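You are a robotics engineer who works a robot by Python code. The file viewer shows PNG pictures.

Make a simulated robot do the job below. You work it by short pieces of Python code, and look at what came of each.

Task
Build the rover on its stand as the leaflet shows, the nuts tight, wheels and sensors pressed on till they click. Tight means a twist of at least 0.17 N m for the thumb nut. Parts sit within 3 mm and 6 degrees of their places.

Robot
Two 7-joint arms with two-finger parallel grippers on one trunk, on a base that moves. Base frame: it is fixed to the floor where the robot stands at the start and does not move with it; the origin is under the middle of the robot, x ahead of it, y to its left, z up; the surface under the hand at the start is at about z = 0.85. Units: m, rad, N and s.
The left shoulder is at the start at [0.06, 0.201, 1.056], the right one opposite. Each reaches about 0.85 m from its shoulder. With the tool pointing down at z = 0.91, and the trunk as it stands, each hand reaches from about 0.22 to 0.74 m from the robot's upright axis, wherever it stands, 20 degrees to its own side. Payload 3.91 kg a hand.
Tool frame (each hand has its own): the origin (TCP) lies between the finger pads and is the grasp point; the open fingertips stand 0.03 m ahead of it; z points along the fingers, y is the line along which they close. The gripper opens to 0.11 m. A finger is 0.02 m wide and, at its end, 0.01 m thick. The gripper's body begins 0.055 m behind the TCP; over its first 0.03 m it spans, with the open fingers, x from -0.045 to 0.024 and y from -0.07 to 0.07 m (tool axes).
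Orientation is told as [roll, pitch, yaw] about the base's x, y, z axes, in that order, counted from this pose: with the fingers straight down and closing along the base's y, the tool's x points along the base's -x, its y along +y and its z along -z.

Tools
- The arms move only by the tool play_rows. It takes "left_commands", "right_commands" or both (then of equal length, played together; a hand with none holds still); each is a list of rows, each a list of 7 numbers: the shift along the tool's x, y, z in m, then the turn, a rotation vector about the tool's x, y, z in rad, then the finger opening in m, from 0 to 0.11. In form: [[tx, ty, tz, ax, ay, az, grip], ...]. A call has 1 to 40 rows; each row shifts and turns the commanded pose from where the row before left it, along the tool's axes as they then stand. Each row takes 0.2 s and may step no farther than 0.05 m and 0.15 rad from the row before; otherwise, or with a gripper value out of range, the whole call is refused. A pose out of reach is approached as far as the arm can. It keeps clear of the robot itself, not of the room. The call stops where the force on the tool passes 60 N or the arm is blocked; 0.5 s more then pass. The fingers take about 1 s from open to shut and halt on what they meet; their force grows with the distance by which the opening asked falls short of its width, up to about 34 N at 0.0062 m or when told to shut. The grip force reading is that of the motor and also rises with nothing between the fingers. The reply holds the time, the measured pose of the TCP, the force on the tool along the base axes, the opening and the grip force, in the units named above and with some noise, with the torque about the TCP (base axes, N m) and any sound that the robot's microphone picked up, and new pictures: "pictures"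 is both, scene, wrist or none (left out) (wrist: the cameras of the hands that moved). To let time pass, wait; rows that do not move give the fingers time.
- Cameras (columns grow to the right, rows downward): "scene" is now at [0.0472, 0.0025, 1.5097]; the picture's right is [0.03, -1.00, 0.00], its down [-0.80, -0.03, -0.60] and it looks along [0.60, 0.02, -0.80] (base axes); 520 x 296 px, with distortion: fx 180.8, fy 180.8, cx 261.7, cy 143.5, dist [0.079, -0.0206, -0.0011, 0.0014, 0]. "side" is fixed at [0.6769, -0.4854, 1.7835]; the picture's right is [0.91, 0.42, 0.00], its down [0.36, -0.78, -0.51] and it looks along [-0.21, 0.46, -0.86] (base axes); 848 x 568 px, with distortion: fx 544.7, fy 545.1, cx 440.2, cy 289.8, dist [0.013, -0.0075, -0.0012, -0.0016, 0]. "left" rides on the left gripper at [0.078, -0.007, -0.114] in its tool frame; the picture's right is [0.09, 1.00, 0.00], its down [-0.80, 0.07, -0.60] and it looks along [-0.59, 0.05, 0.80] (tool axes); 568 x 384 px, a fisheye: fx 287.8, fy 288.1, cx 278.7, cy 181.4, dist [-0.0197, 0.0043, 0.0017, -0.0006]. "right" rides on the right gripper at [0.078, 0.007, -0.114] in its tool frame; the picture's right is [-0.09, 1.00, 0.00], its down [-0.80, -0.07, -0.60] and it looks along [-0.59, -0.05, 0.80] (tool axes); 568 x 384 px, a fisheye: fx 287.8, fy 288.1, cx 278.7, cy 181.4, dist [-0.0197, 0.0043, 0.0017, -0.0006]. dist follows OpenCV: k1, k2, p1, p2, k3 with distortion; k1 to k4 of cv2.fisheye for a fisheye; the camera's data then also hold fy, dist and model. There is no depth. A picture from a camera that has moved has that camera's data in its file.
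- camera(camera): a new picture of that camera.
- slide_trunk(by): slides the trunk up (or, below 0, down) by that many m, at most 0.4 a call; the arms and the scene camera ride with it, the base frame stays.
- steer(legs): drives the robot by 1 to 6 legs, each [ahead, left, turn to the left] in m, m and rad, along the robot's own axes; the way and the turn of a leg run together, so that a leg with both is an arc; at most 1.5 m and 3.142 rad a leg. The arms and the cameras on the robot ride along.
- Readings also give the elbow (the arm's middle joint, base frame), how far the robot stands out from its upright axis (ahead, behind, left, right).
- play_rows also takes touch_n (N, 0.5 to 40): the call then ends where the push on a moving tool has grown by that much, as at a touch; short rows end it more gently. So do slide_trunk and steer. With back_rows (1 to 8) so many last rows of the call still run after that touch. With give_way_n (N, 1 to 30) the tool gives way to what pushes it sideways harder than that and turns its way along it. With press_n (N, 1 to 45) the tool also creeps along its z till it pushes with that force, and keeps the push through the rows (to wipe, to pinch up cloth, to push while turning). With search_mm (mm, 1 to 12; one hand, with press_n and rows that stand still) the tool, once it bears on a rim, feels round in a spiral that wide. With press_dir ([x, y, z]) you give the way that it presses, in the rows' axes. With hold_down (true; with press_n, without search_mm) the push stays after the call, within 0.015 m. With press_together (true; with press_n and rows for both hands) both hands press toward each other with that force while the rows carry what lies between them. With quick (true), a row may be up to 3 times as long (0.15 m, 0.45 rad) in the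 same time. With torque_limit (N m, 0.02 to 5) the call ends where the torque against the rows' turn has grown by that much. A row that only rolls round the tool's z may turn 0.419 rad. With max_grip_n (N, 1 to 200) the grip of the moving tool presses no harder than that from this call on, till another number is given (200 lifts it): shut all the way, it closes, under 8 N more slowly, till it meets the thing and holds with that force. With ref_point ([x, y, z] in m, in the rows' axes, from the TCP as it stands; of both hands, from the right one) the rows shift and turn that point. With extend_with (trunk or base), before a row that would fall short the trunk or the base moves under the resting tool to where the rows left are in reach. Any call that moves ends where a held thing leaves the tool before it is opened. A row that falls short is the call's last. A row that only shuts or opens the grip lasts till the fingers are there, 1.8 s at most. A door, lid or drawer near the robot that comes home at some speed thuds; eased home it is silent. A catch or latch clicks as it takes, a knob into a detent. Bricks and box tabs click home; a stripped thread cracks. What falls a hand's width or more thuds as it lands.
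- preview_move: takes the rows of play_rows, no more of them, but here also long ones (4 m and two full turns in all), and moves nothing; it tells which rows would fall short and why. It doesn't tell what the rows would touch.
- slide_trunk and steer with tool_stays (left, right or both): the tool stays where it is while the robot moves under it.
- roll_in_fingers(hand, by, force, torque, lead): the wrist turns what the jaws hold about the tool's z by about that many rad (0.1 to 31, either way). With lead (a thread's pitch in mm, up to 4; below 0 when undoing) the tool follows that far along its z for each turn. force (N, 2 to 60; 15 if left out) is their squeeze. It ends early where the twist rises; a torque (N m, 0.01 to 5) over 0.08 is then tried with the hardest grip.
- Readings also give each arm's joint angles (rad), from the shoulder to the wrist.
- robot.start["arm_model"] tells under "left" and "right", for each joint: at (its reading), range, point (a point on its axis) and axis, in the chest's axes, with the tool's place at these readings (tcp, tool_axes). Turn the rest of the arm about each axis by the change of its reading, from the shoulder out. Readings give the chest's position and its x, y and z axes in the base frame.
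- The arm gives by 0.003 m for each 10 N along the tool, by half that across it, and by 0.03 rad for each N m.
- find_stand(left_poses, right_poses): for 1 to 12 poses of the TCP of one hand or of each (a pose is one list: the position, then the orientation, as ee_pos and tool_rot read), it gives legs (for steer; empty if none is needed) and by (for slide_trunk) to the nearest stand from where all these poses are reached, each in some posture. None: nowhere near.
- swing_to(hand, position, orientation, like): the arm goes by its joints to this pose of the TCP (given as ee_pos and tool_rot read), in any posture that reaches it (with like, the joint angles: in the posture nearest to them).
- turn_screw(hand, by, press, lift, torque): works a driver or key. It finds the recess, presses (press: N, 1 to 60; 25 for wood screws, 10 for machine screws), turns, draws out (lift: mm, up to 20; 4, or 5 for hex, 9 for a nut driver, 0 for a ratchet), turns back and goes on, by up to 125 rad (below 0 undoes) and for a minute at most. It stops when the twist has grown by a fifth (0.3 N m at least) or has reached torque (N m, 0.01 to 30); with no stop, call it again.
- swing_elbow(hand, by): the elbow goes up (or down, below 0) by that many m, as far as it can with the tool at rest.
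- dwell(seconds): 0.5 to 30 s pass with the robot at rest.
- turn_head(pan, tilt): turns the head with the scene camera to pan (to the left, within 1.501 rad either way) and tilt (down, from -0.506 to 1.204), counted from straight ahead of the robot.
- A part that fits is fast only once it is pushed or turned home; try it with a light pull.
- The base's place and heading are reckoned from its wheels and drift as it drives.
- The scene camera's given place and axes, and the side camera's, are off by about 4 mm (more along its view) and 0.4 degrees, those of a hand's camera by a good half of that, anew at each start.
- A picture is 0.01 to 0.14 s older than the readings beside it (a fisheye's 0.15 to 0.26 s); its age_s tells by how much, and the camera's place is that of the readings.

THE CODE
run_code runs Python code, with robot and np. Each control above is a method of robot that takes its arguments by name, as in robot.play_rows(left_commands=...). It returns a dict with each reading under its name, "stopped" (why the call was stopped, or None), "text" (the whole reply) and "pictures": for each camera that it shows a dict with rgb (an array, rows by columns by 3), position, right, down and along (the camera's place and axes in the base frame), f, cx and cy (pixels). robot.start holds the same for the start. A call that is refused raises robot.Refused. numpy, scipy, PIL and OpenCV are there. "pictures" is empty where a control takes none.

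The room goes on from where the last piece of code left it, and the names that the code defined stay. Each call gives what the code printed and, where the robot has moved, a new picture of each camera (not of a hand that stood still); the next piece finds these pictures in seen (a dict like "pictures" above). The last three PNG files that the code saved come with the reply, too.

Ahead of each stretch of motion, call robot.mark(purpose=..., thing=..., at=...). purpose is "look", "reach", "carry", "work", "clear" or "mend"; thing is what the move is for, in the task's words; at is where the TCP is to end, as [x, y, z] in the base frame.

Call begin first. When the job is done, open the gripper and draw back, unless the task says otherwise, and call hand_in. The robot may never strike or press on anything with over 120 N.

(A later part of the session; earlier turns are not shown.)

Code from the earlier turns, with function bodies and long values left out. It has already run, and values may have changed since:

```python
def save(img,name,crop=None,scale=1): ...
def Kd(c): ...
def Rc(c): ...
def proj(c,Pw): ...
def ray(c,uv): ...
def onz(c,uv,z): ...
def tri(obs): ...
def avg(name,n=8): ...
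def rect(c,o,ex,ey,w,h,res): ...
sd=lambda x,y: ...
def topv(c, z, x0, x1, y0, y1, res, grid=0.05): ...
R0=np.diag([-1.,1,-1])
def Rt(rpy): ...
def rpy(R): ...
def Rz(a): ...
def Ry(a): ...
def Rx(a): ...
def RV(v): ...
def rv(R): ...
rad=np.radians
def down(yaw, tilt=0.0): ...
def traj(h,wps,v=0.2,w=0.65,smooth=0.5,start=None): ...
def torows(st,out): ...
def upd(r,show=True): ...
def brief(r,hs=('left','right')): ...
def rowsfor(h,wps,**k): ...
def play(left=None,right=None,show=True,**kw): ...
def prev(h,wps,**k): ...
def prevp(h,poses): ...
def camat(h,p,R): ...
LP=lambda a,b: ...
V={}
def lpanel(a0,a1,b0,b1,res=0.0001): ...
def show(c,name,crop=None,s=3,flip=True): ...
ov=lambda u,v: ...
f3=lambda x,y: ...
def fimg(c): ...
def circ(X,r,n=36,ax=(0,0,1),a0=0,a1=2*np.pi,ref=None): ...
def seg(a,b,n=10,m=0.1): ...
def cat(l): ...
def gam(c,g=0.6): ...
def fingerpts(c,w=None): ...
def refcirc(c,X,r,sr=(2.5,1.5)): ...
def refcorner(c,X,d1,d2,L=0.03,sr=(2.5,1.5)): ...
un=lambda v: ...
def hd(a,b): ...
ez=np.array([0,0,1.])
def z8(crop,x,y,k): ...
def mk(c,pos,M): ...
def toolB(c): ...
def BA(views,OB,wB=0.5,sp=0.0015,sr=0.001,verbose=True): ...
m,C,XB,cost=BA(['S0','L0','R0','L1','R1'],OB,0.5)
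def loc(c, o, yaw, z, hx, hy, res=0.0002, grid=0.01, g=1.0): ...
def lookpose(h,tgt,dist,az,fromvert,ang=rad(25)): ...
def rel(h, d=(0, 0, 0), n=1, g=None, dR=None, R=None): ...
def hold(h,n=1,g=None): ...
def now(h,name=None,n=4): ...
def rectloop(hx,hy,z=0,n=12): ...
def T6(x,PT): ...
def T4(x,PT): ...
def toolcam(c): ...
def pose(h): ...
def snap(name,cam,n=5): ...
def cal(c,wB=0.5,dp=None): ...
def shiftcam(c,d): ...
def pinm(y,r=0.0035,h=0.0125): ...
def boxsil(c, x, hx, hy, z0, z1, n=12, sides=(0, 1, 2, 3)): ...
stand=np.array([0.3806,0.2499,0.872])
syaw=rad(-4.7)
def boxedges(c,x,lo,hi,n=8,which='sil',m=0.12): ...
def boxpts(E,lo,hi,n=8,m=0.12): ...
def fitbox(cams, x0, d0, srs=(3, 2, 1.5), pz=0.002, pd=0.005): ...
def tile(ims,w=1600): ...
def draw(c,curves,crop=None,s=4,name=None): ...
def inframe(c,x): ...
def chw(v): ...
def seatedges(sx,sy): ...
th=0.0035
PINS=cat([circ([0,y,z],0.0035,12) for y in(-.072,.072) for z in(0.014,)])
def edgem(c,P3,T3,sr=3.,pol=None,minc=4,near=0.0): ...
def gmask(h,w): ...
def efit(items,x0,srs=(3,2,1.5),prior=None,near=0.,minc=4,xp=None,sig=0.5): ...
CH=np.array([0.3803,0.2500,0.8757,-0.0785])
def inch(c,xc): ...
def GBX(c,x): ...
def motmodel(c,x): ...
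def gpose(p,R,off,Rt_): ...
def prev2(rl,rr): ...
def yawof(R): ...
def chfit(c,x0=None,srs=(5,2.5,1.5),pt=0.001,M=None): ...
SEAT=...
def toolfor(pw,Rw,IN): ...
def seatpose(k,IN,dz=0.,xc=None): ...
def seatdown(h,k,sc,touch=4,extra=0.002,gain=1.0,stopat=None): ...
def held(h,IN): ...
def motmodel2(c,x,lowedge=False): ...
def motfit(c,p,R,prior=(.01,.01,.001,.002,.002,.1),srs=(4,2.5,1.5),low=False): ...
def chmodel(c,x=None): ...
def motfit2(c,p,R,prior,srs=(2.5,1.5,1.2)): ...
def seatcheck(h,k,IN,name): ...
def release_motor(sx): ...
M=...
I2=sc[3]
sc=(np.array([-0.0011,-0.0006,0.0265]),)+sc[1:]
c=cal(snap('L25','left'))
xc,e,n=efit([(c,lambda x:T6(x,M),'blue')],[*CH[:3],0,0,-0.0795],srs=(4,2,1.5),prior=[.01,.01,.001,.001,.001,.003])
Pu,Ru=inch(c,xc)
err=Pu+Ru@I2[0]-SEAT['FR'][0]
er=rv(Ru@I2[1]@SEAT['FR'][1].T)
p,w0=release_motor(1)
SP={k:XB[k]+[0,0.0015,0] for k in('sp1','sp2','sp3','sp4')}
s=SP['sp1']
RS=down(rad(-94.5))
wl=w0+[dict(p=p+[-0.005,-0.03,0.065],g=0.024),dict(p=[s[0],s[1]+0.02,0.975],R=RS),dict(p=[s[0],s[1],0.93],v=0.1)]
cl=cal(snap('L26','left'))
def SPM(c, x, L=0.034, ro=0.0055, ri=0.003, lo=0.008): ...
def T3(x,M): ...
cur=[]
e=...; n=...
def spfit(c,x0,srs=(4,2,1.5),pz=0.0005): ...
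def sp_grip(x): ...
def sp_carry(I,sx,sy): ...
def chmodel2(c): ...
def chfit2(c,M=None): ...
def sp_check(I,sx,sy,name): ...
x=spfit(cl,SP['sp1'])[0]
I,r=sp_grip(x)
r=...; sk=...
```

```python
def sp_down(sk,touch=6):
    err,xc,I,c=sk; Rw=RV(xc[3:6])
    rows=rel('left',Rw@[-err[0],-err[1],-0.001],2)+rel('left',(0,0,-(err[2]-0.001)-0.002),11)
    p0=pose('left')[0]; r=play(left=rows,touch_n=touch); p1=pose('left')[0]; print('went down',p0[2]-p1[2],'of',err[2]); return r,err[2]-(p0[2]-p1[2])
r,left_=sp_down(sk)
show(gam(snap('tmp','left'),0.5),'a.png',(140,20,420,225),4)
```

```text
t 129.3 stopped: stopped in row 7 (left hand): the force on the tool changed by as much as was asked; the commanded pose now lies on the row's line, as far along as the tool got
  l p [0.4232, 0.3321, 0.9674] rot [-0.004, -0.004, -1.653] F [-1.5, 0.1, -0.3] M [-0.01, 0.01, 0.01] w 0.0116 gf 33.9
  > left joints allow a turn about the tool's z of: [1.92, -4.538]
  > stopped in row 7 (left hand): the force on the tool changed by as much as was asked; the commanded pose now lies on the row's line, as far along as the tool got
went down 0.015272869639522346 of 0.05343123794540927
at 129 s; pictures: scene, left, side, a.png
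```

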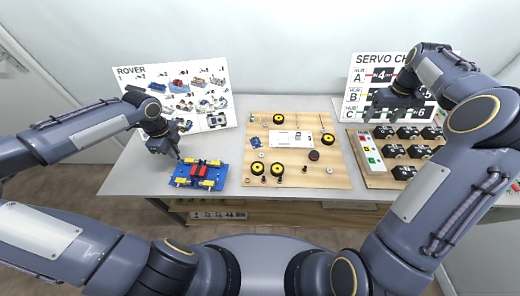

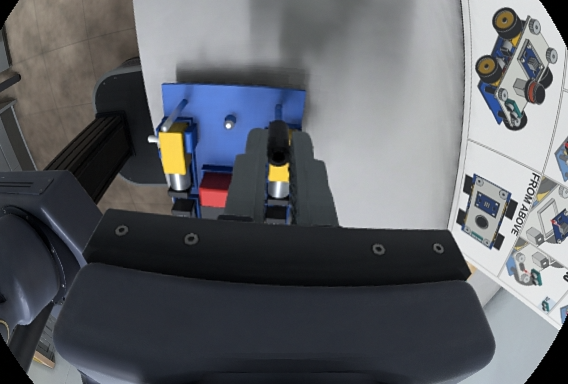

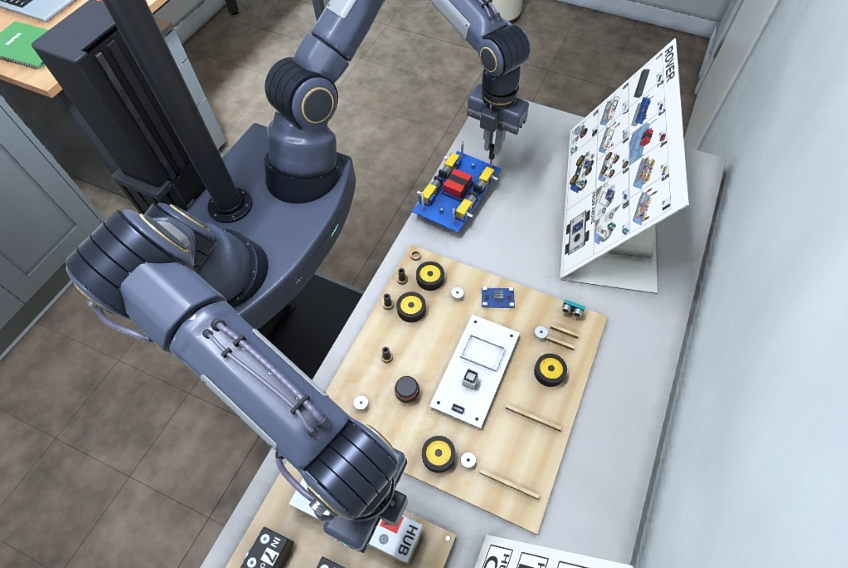

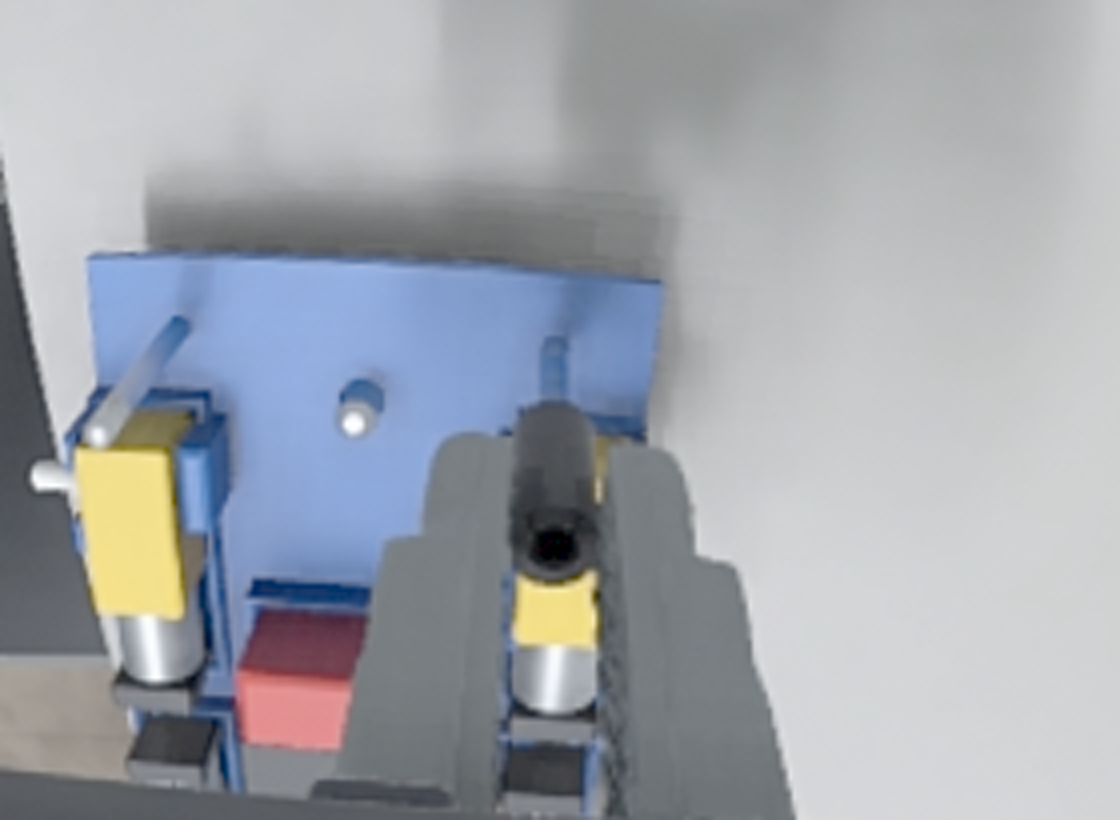

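```python
sk=sp_check(sk[2],1,1,'L28')
r=upd(robot.dwell(seconds=0.5))
```

```text
chassis [ 0.3799  0.249   0.8777  0.      0.0001 -0.0782] 0.11 42 in hand (array([ 0.0006,  0.    , -0.0178]), 0.22, 22) 
bottom - stud foot [ 0.0003 -0.      0.0378] tilt [-0.0034  0.0038 -0.    ]
t 129.8 stopped: None
  l p [0.4232, 0.3322, 0.9674] rot [-0.004, -0.004, -1.653] F [-0.3, 1.1, -0.1] M [0.02, 0.05, -0.01] w 0.0116 gf 33.6
  r p [0.5506, -0.4102, 1.0422] rot [0.001, -0.002, -0.001] F [-0.2, 0.4, 0.6] M [-0.01, 0.01, -0.03] w 0.0799 gf 0.1
  > left_mean force: [0.49, 0.36, -0.1]
  > right_mean force: [0.13, 0.22, -0.05]
at 130 s; pictures: scene, side, a.png
```

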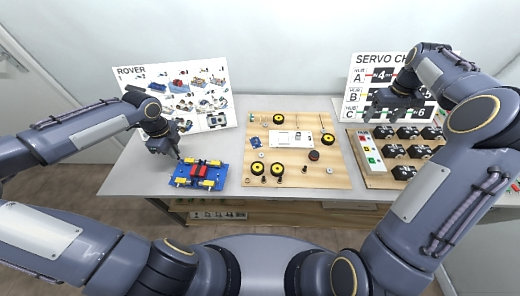

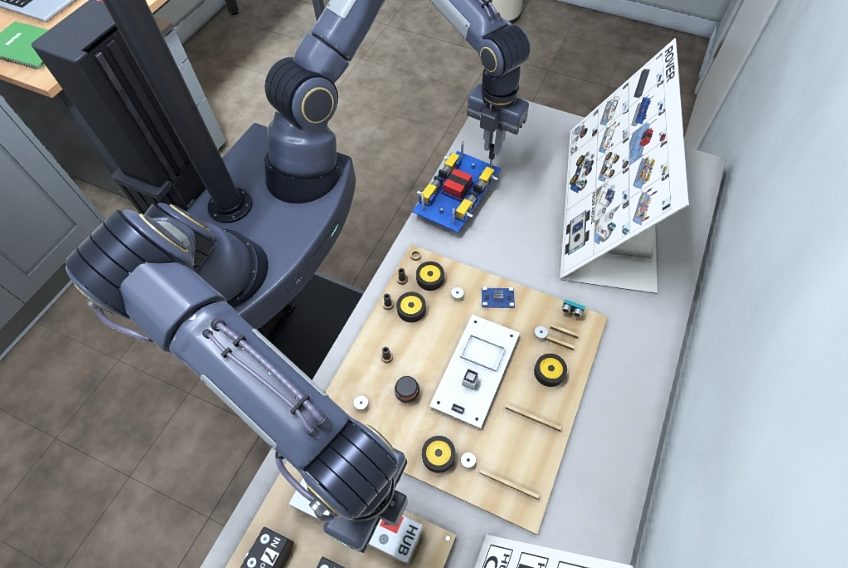

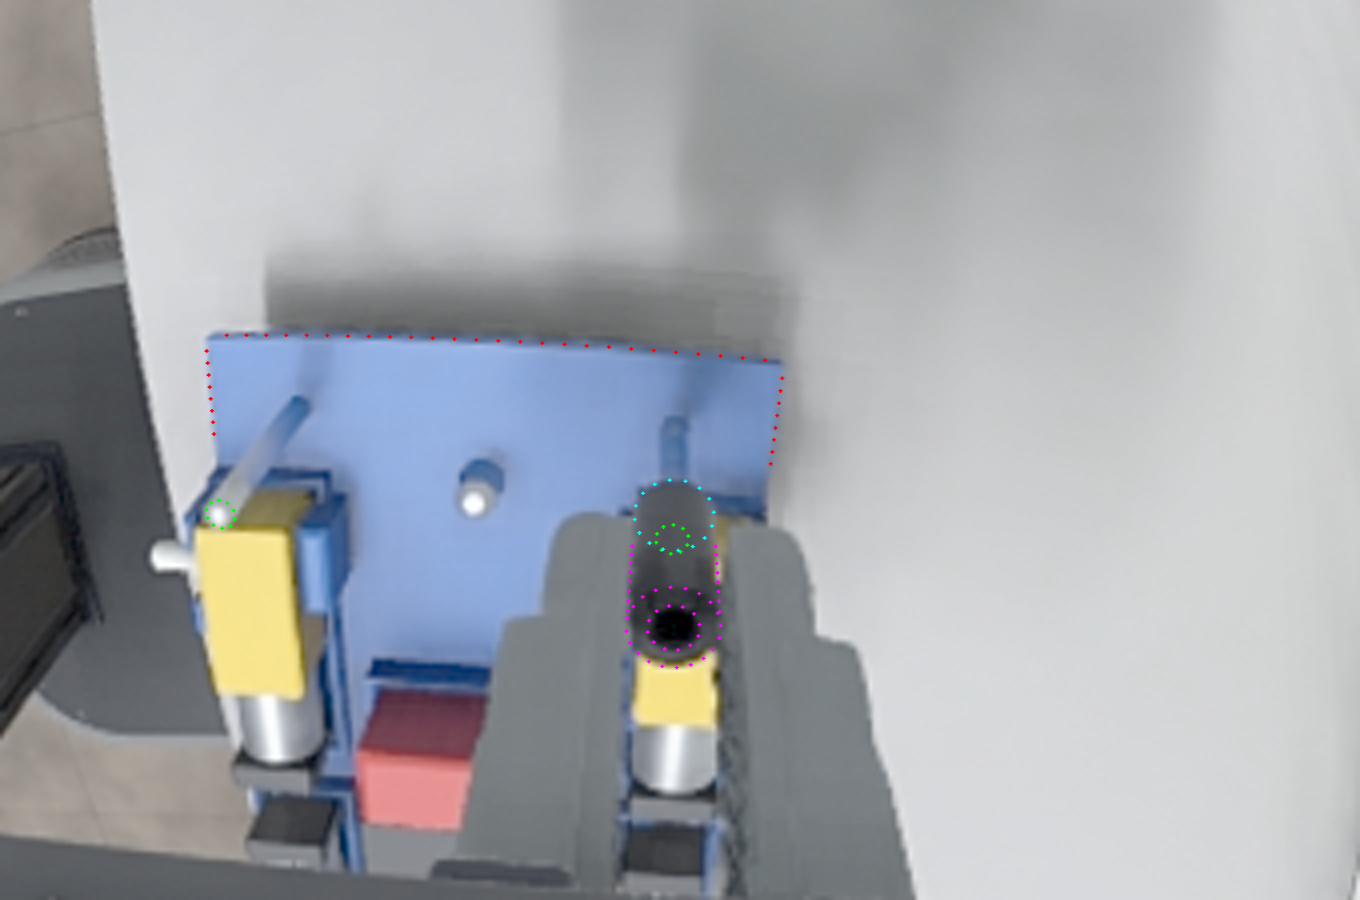

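```python
p0=pose('left')[0]
r=play(left=hold('left',3),press_n=8,search_mm=2)
print(pose('left')[0]-p0)
sk=sp_check(sk[2],1,1,'L29')
```

```text
t 134.5 stopped: stopped in row 3 (left hand): it sank and bears again, or is held from two sides; the commanded pose is now the measured one
  l p [0.4219, 0.3335, 0.9303] rot [0.007, 0.007, -1.645] F [0.8, -0.2, 0.2] M [-0.01, -0.03, 0.01] w 0.0116 gf 34.1
  > left_mean force: [0.42, 0.52, 2.42]
  > right_mean force: [-0.03, -0.02, 0.14]
  > left joints allow a turn about the tool's z of: [1.92, -4.538]
  > the left tool went since the first touch: [-0.0007, 0.001, -0.0368]
  > stopped in row 3 (left hand): it sank and bears again, or is held from two sides; the commanded pose is now the measured one
[-0.0007  0.0006 -0.0372]
chassis [ 0.38    0.249   0.8773 -0.      0.0002 -0.0745] 0.24 38 in hand (array([ 0.0005, -0.0005, -0.0178]), 0.24, 17) 
bottom - stud foot [-0.0002  0.001   0.001 ] tilt [ 0.007  -0.0073 -0.    ]
at 134 s; pictures: scene, left, side, a.png
```

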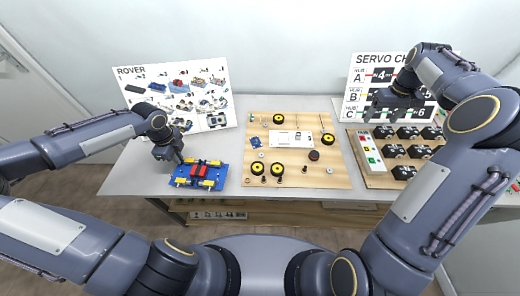

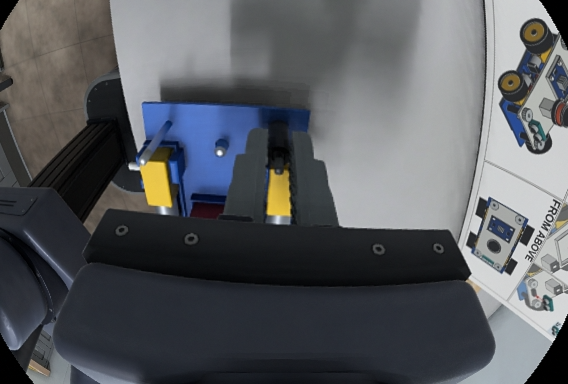

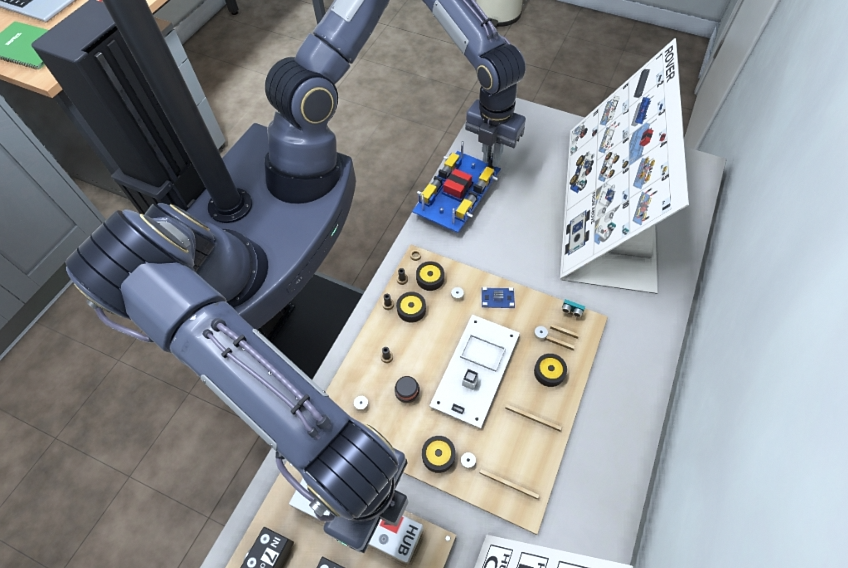

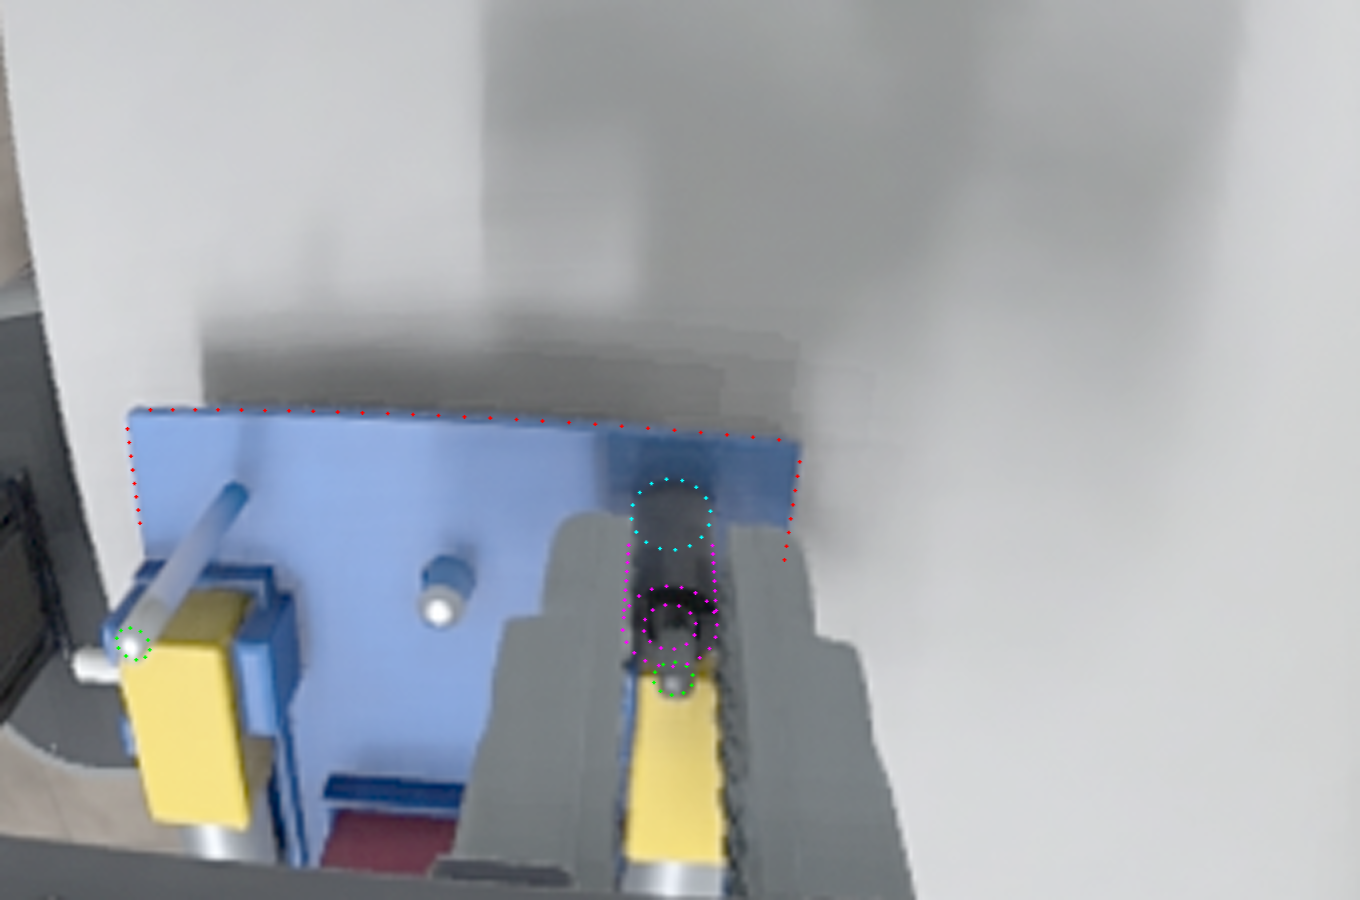

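```python
def sp_next(k,g=0.022):
    p,R=pose('left'); robot.mark(purpose='clear',thing='spacer',at=(p+[0,0,0.05]).tolist())
    play(left=hold('left',1,g),show=False)
    s=SP[k]; dirn=un(np.r_[(s-p)[:2],0])
    wl=[dict(p=p+[0,0,0.03],v=0.08,R=RS),dict(p=p+[0,0,0.05]+dirn*0.02),dict(p=np.r_[s[:2],0.97]-dirn*0.025),dict(p=[s[0],s[1],0.93],v=0.1)]
    robot.mark(purpose='reach',thing='spacer',at=[s[0],s[1],0.908])
    r=play(left=rowsfor('left',wl,smooth=0.4,v=0.22))
    cl=cal(snap('Lsp_'+k,'left')); x,e,n,M=spfit(cl,s,srs=(5,2,1.5)); print(k,x,e,n,'hand',cl['P'])
    draw(gam(cl,0.5),[M],(220,70,340,190),5,'b.png')
    return x,(e<0.25 and n>25 and np.linalg.norm(x-s)<0.004 and not r['stopped'])
x,ok=sp_next('sp2')
if ok:
    I,r=sp_grip(x)
    if abs(r['left_width']-0.012)<0.002:
        r=sp_carry(I,-1,1); sk=sp_check(I,-1,1,'L30')
```

```text
t 139.1 stopped: None
  l p [0.3685, 0.0051, 0.9281] rot [0.0, 0.002, -1.648] F [-0.5, 0.2, 0.4] M [-0.01, 0.01, 0.02] w 0.0218 gf 0.0
  > left joints allow a turn about the tool's z of: [2.967, -5.061]
sp2 [0.3692 0.0057 0.8892] 0.21 44 hand [0.3685 0.0053 0.9286]
t 141.4 stopped: None
  l p [0.3698, 0.0056, 0.9088] rot [-0.005, 0.002, -1.654] F [0.0, 1.3, 0.7] M [-0.01, 0.03, 0.01] w 0.0117 gf 34.2
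  > left joints allow a turn about the tool's z of: [2.967, -5.061]
in hand (array([ 0.0002,  0.    , -0.0179]), 0.19, 21)
t 145.3 stopped: None
  l p [0.351, 0.3402, 0.9816] rot [0.0, -0.001, -1.646] F [-1.1, 0.0, -0.2] M [0.0, -0.02, -0.02] w 0.0117 gf 33.9
  > left joints allow a turn about the tool's z of: [2.094, -4.538]
chassis [ 0.3799  0.2482  0.8767 -0.      0.     -0.0786] 0.11 42 in hand (array([ 0.0004,  0.0001, -0.0179]), 0.12, 21) 
bottom - stud foot [-0.0003  0.0028  0.0534] tilt [-0.0014 -0.0001  0.    ]
at 145 s; pictures: scene, left, side, b.png, a.png
```

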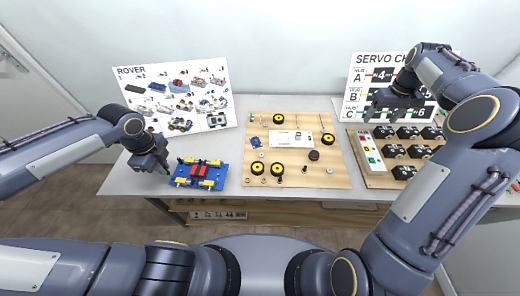

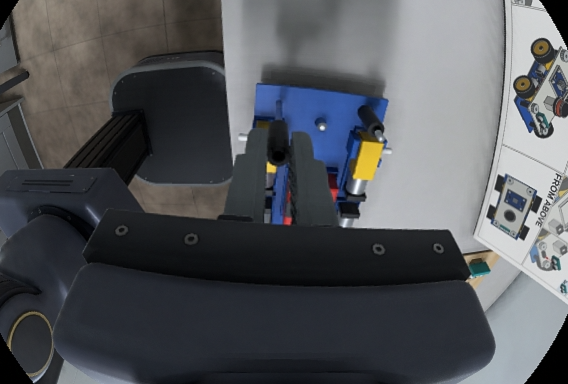

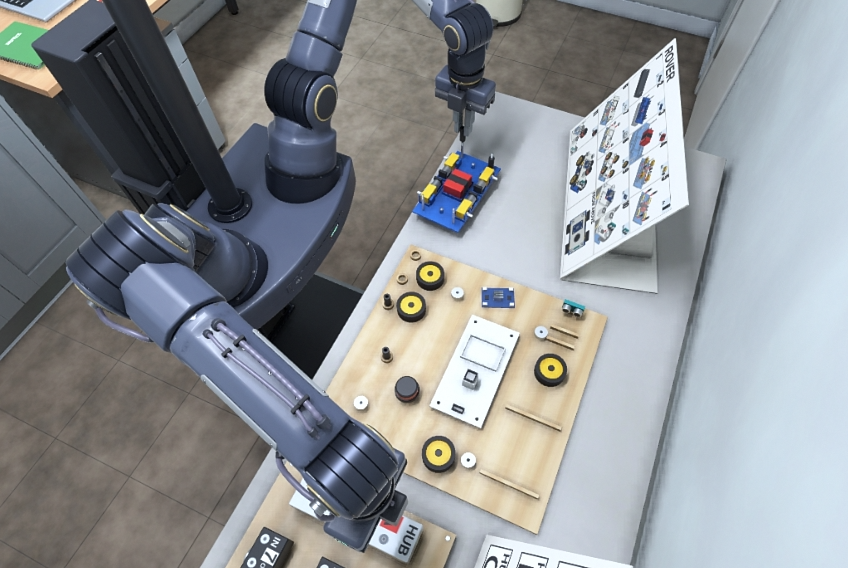

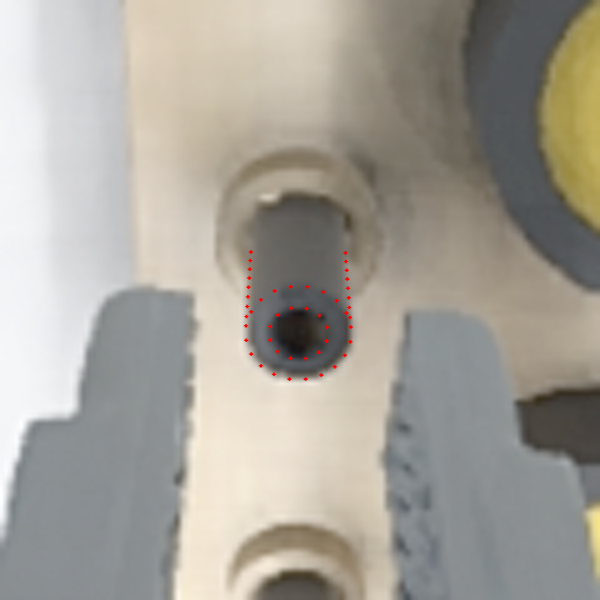

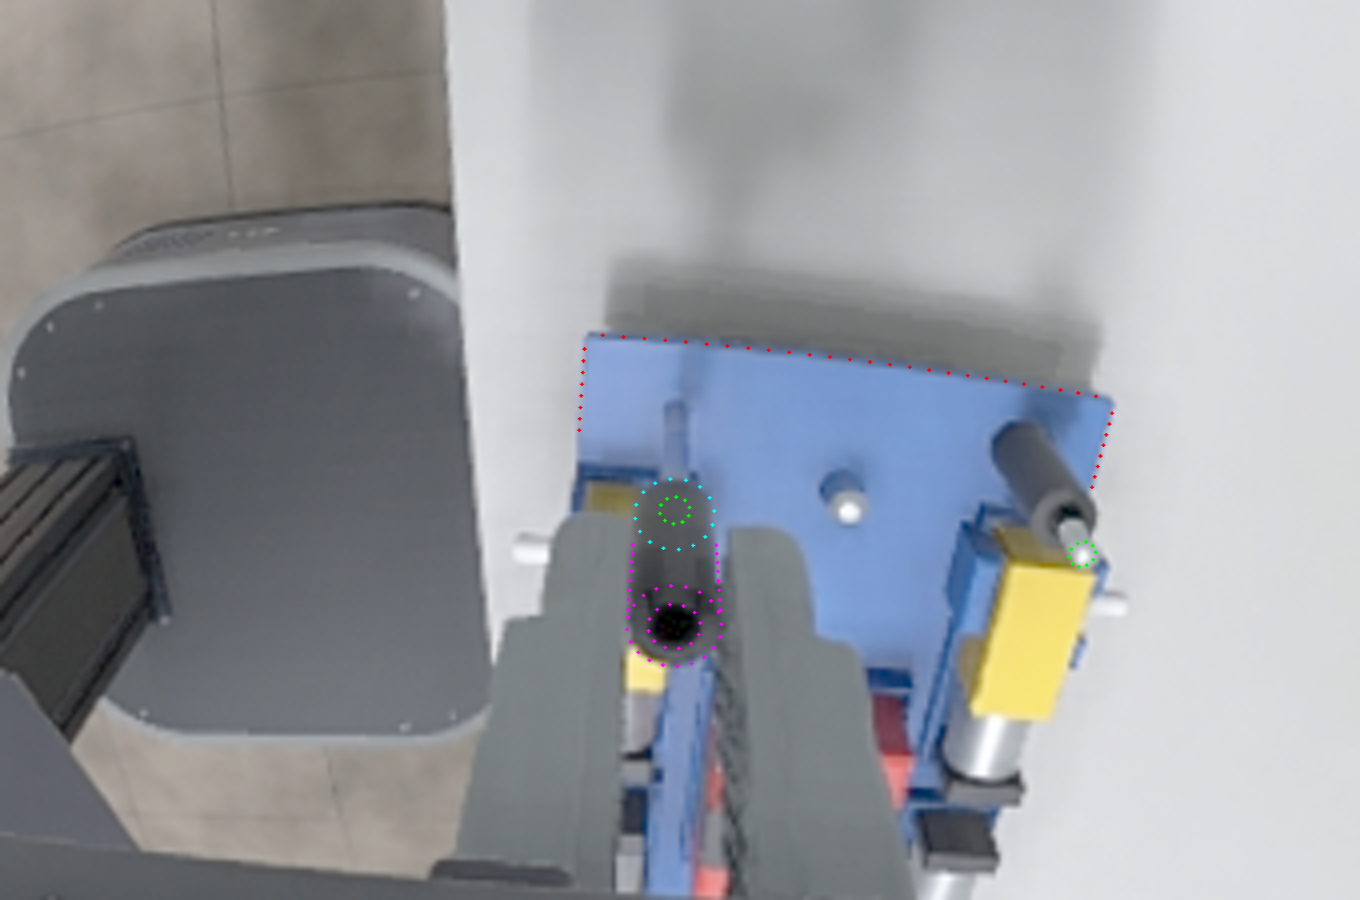

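```python
def sp_place(sk,by=0.0008):
    sk2=(sk[0]-np.array([0,by,0]),)+sk[1:]
    r,left_=sp_down(sk2)
    if left_>0.004:
        p0=pose('left')[0]; r=play(left=hold('left',3),press_n=8,search_mm=2); left_-=p0[2]-pose('left')[0][2]; print('left',left_)
    return left_
left_=sp_place(sk)
sk=sp_check(sk[2],-1,1,'L31')
```

```text
t 146.7 stopped: stopped in row 4 (left hand): the force on the tool changed by as much as was asked; the commanded pose now lies on the row's line, as far along as the tool got
  l p [0.3498, 0.3369, 0.9774] rot [0.0, -0.001, -1.646] F [-0.1, 0.0, -0.3] M [-0.05, 0.01, -0.02] w 0.0117 gf 33.9
  > left joints allow a turn about the tool's z of: [2.094, -4.538]
  > stopped in row 4 (left hand): the force on the tool changed by as much as was asked; the commanded pose now lies on the row's line, as far along as the tool got
went down 0.004011595328330175 of 0.05338732669872965
t 153.6 stopped: stopped in row 3 (left hand): it sank and bears again, or is held from two sides; the commanded pose is now the measured one
  l p [0.3502, 0.3397, 0.9314] rot [0.015, 0.003, -1.65] F [-1.0, -0.6, 3.5] M [0.03, 0.01, -0.03] w 0.0117 gf 33.8
  > left_mean force: [0.05, 0.3, 2.79]
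  > right_mean force: [0.0, -0.08, 0.14]
  > left joints allow a turn about the tool's z of: [1.92, -4.538]
  > the left tool went since the first touch: [0.0007, 0.0019, -0.0479]
  > stopped in row 3 (left hand): it sank and bears again, or is held from two sides; the commanded pose is now the measured one
left 0.0024382188065910707
chassis [ 0.3801  0.2502  0.8774 -0.     -0.0001 -0.082 ] 0.16 39 in hand (array([ 0.0003, -0.0001, -0.0179]), 0.26, 18) 
bottom - stud foot [0.0001 0.0005 0.0017] tilt [ 0.0026 -0.0142 -0.    ]
at 154 s; pictures: scene, left, side, a.png
```

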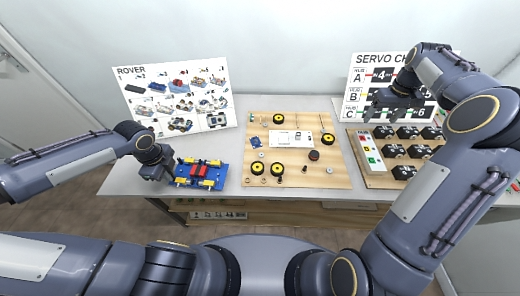

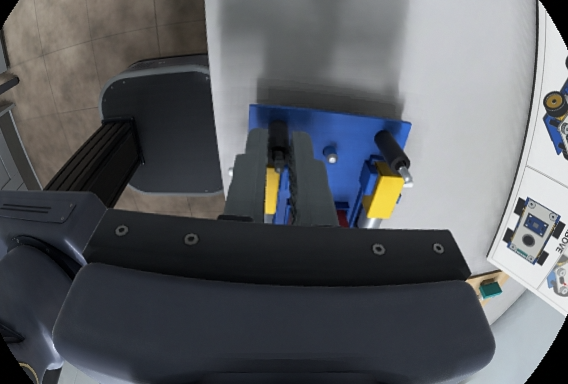

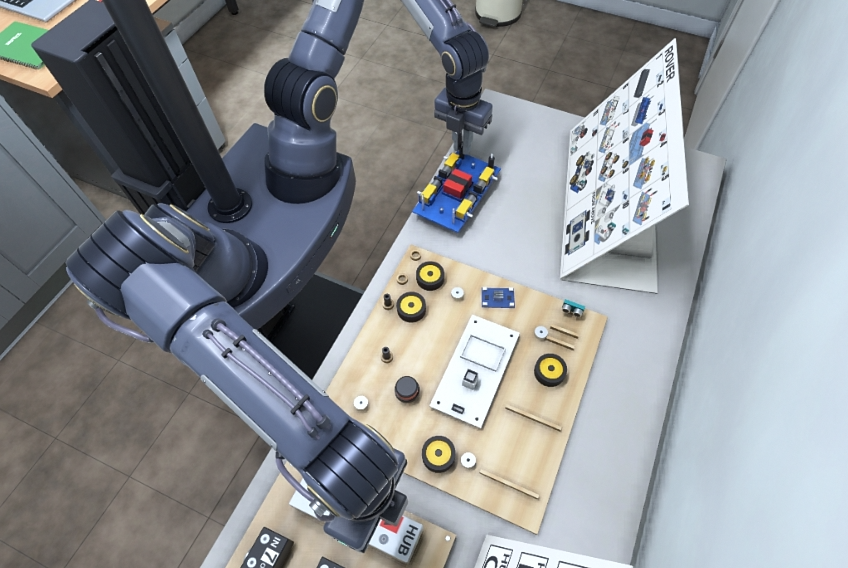

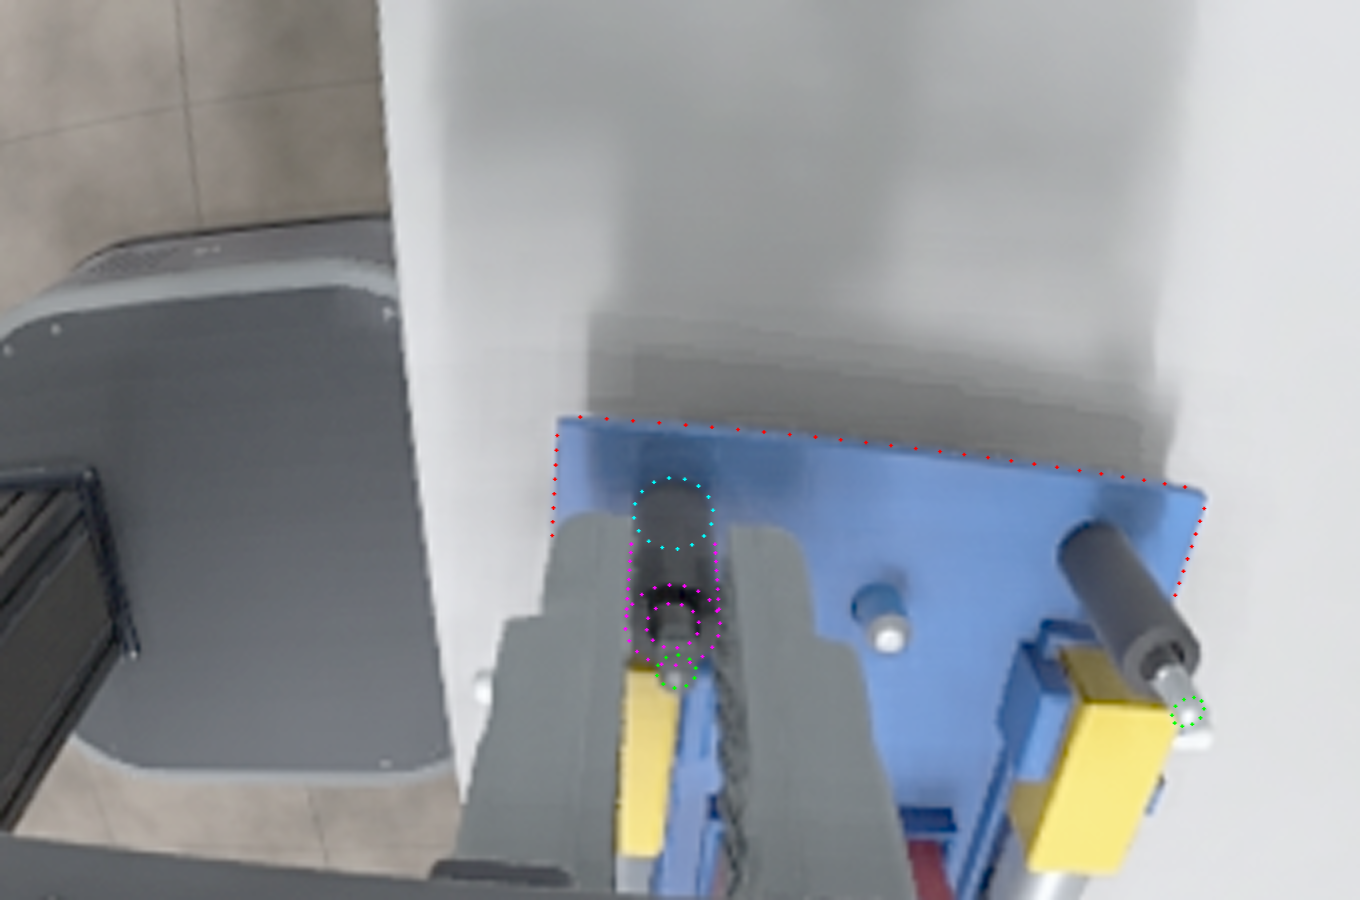

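```python
snap('S7','side',8)
CHS2=cat([seg([0.055,-0.1,-th],[0.055,-0.075,-th],6),seg([-0.055,-0.1,-th],[0.055,-0.1,-th],20),seg([-0.055,-0.1,0],[-0.055,-0.08,0],6)])
for n in('S5','S7'):
    c=cal(V[n]); x,e,k=efit([(c,lambda x:T4(x,CHS2),'blue')],CH,srs=(2,1.5,1),prior=[.01,.01,.00001,.003]); print(n,x,e,k)
save(np.hstack([draw(cal(V[n]),[T4(CH,CHS2),T4([*stand,syaw],PINS)],(405,190,485,245),10) for n in('S5','S7')]),'a.png')
for n in('L27','L28','L29','L30','L31'):
    c=V[n]; print(n,'A',c['tp'],'B',toolB(c)[0],'rotA',rpy(c['tR']),'rotB',rpy(toolB(c)[1]))
```

```text
S5 [ 0.3808  0.2502  0.8775 -0.0785] 0.09 32
S7 [ 0.3802  0.2496  0.8775 -0.0788] 0.07 32
L27 A [0.4231 0.3354 0.9834] B [0.4229 0.334  0.9817] rotA [-0.004 -0.004 -1.653] rotB [-0.0041 -0.0034 -1.6539]
L28 A [0.4232 0.3321 0.9674] B [0.4228 0.3332 0.9672] rotA [-0.004 -0.004 -1.653] rotB [-0.0036 -0.0027 -1.6538]
L29 A [0.4219 0.3335 0.9303] B [0.4226 0.333  0.9299] rotA [ 0.007  0.007 -1.645] rotB [ 0.0072  0.007  -1.645 ]
L30 A [0.351  0.3402 0.9816] B [0.3502 0.34   0.9823] rotA [ 0.    -0.001 -1.646] rotB [ 0.     -0.0018 -1.6468]
L31 A [0.3502 0.3397 0.9314] B [0.3513 0.3393 0.9306] rotA [ 0.015  0.003 -1.65 ] rotB [ 0.0137  0.0021 -1.6481]
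at 154 s; pictures: a.png
```

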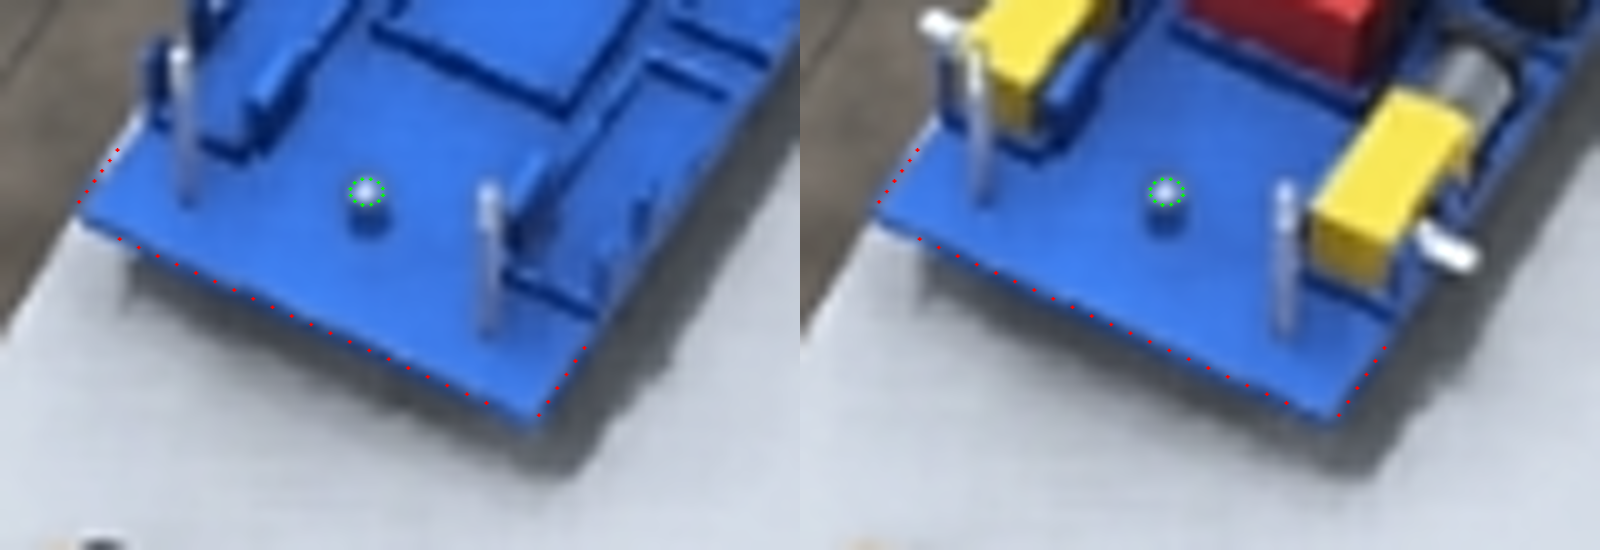

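```python
CH=np.array([0.3803,0.2497,0.8775,-0.079])
x,ok=sp_next('sp3')
if ok:
    I,r=sp_grip(x)
    if abs(r['left_width']-0.012)<0.002:
        r=sp_carry(I,1,-1); sk=sp_check(I,1,-1,'L32')
```

```text
t 158.3 stopped: None
  l p [0.3705, -0.0573, 0.9315] rot [0.004, -0.001, -1.648] F [0.1, 0.7, -0.2] M [0.02, 0.0, 0.0] w 0.0218 gf 0.0
  > left joints allow a turn about the tool's z of: [2.967, -4.712]
sp3 [ 0.3695 -0.0567  0.8902] 0.2 44 hand [ 0.3697 -0.0569  0.9314]
t 160.0 stopped: None
  l p [0.3693, -0.0563, 0.908] rot [0.004, 0.0, -1.648] F [0.8, 0.0, 0.8] M [-0.02, -0.03, 0.01] w 0.012 gf 33.9
  > left joints allow a turn about the tool's z of: [2.967, -4.712]
in hand (array([ 0.0009,  0.    , -0.0178]), 0.17, 20)
t 163.6 stopped: None
  l p [0.411, 0.1621, 0.9836] rot [0.004, 0.0, -1.648] F [-0.3, 0.8, 0.0] M [0.04, -0.02, -0.02] w 0.012 gf 34.0
  > left joints allow a turn about the tool's z of: [2.443, -4.014]
chassis [ 0.3794  0.2485  0.8784 -0.      0.     -0.0799] 0.09 41 in hand (array([ 0.0009,  0.0001, -0.0178]), 0.12, 23) 
bottom - stud foot [0.0022 0.0015 0.0542] tilt [-0.0007 -0.0022  0.    ]
at 164 s; pictures: scene, left, side, b.png, a.png
```

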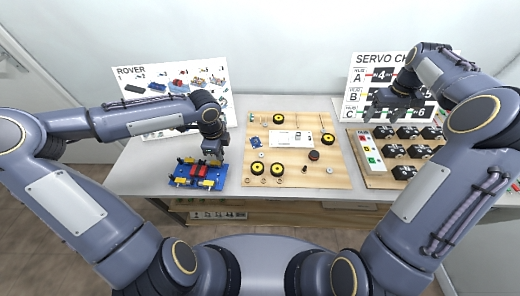

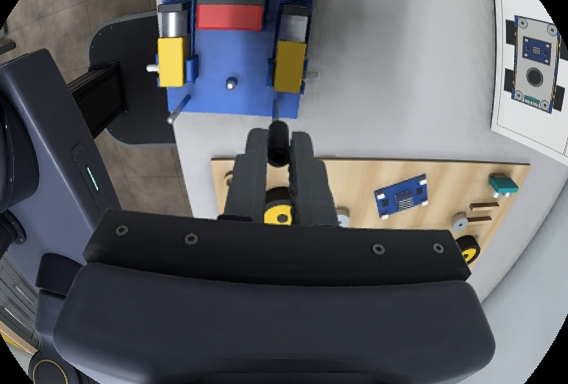

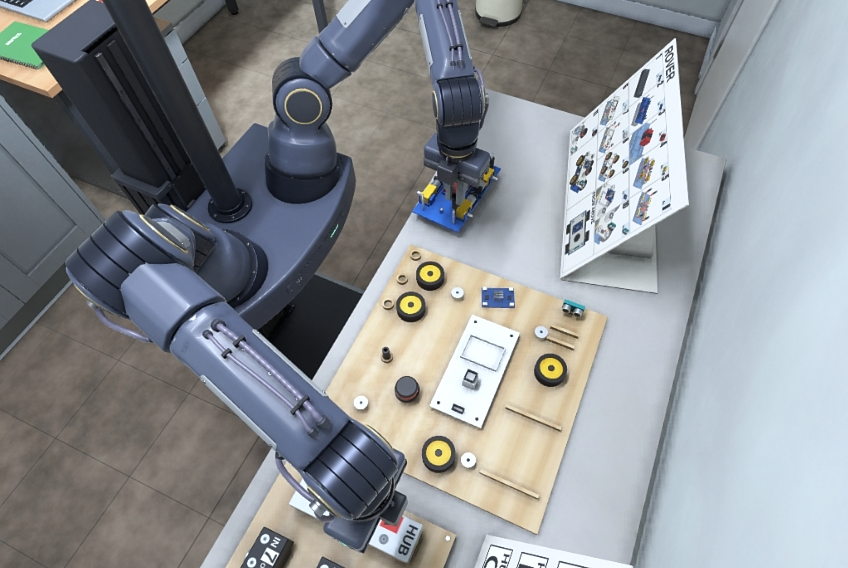

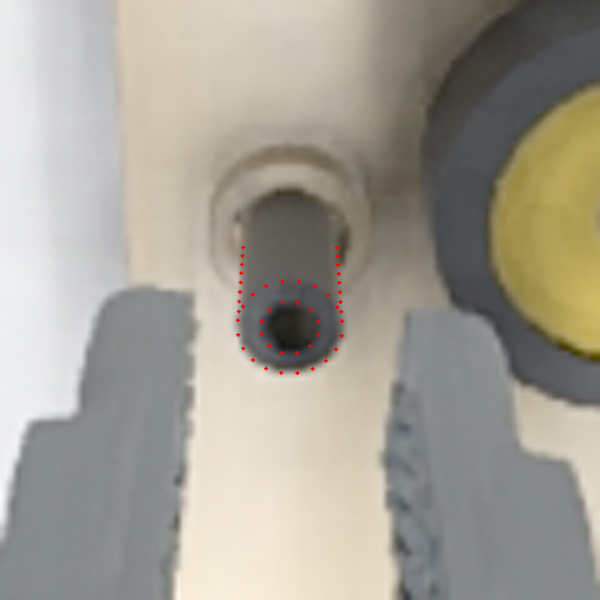

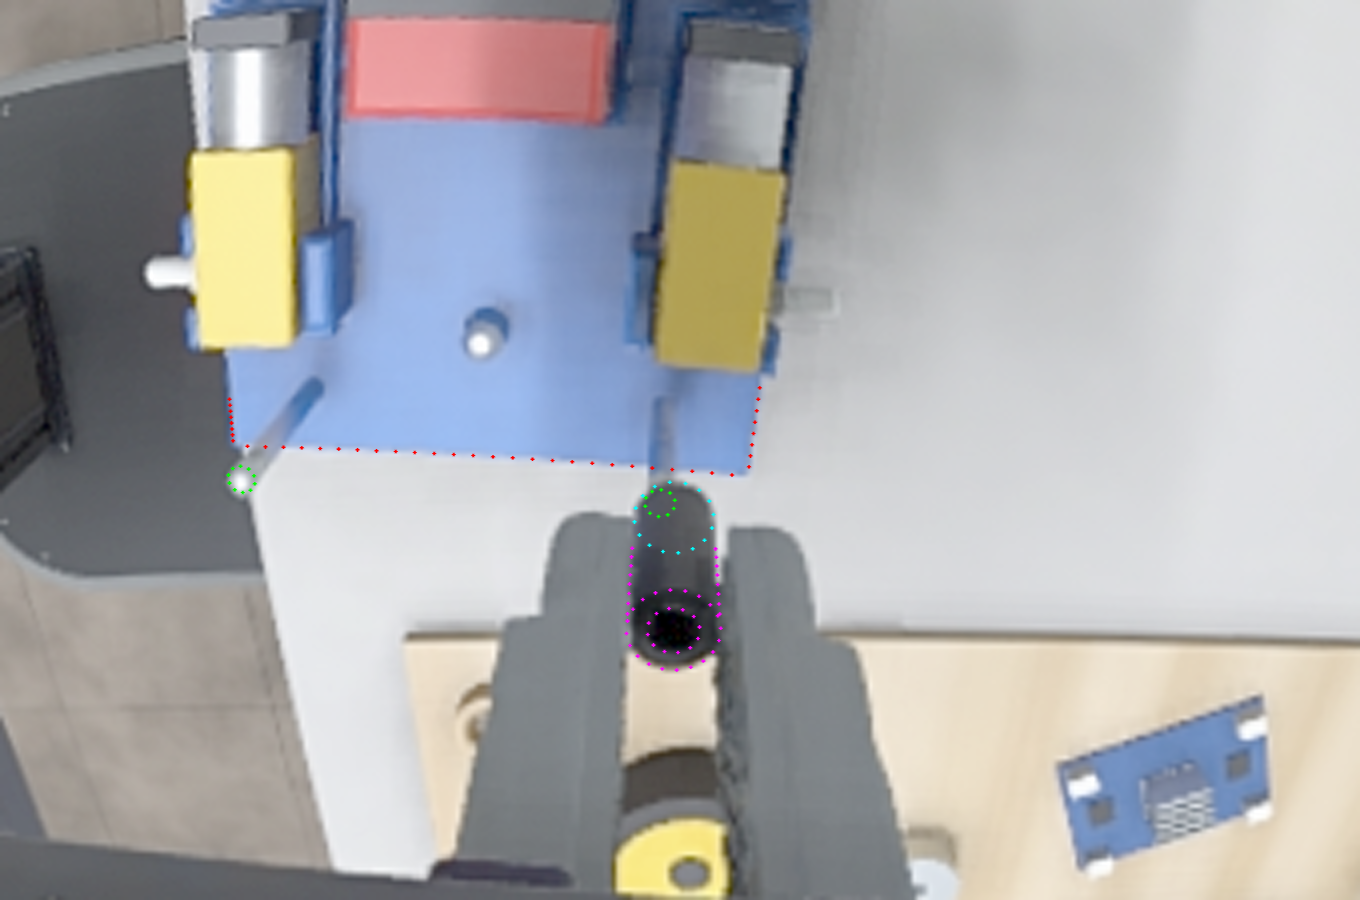

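```python
sk=(sk[0]*np.array([0.9,1,1]),)+sk[1:]
left_=sp_place(sk,by=0.0013)
sk=sp_check(sk[2],1,-1,'L33')
```

```text
t 167.0 stopped: stopped in row 13 (left hand): the force on the tool changed by as much as was asked; the commanded pose now lies on the row's line, as far along as the tool got
  l p [0.4085, 0.162, 0.9304] rot [0.004, 0.003, -1.646] F [-0.2, 0.3, -0.7] M [-0.01, -0.03, 0.01] w 0.012 gf 33.7
  > left joints allow a turn about the tool's z of: [2.443, -5.411]
  > stopped in row 13 (left hand): the force on the tool changed by as much as was asked; the commanded pose now lies on the row's line, as far along as the tool got
went down 0.05429623491286173 of 0.05421186909676306
chassis [ 0.3788  0.2498  0.8774  0.      0.     -0.0792] 0.07 23 in hand (array([ 0.0007, -0.0002, -0.0178]), 0.33, 18) 
bottom - stud foot [0.0001 0.     0.0009] tilt [ 0.0022 -0.0041 -0.    ]
at 167 s; pictures: scene, left, side, a.png
```

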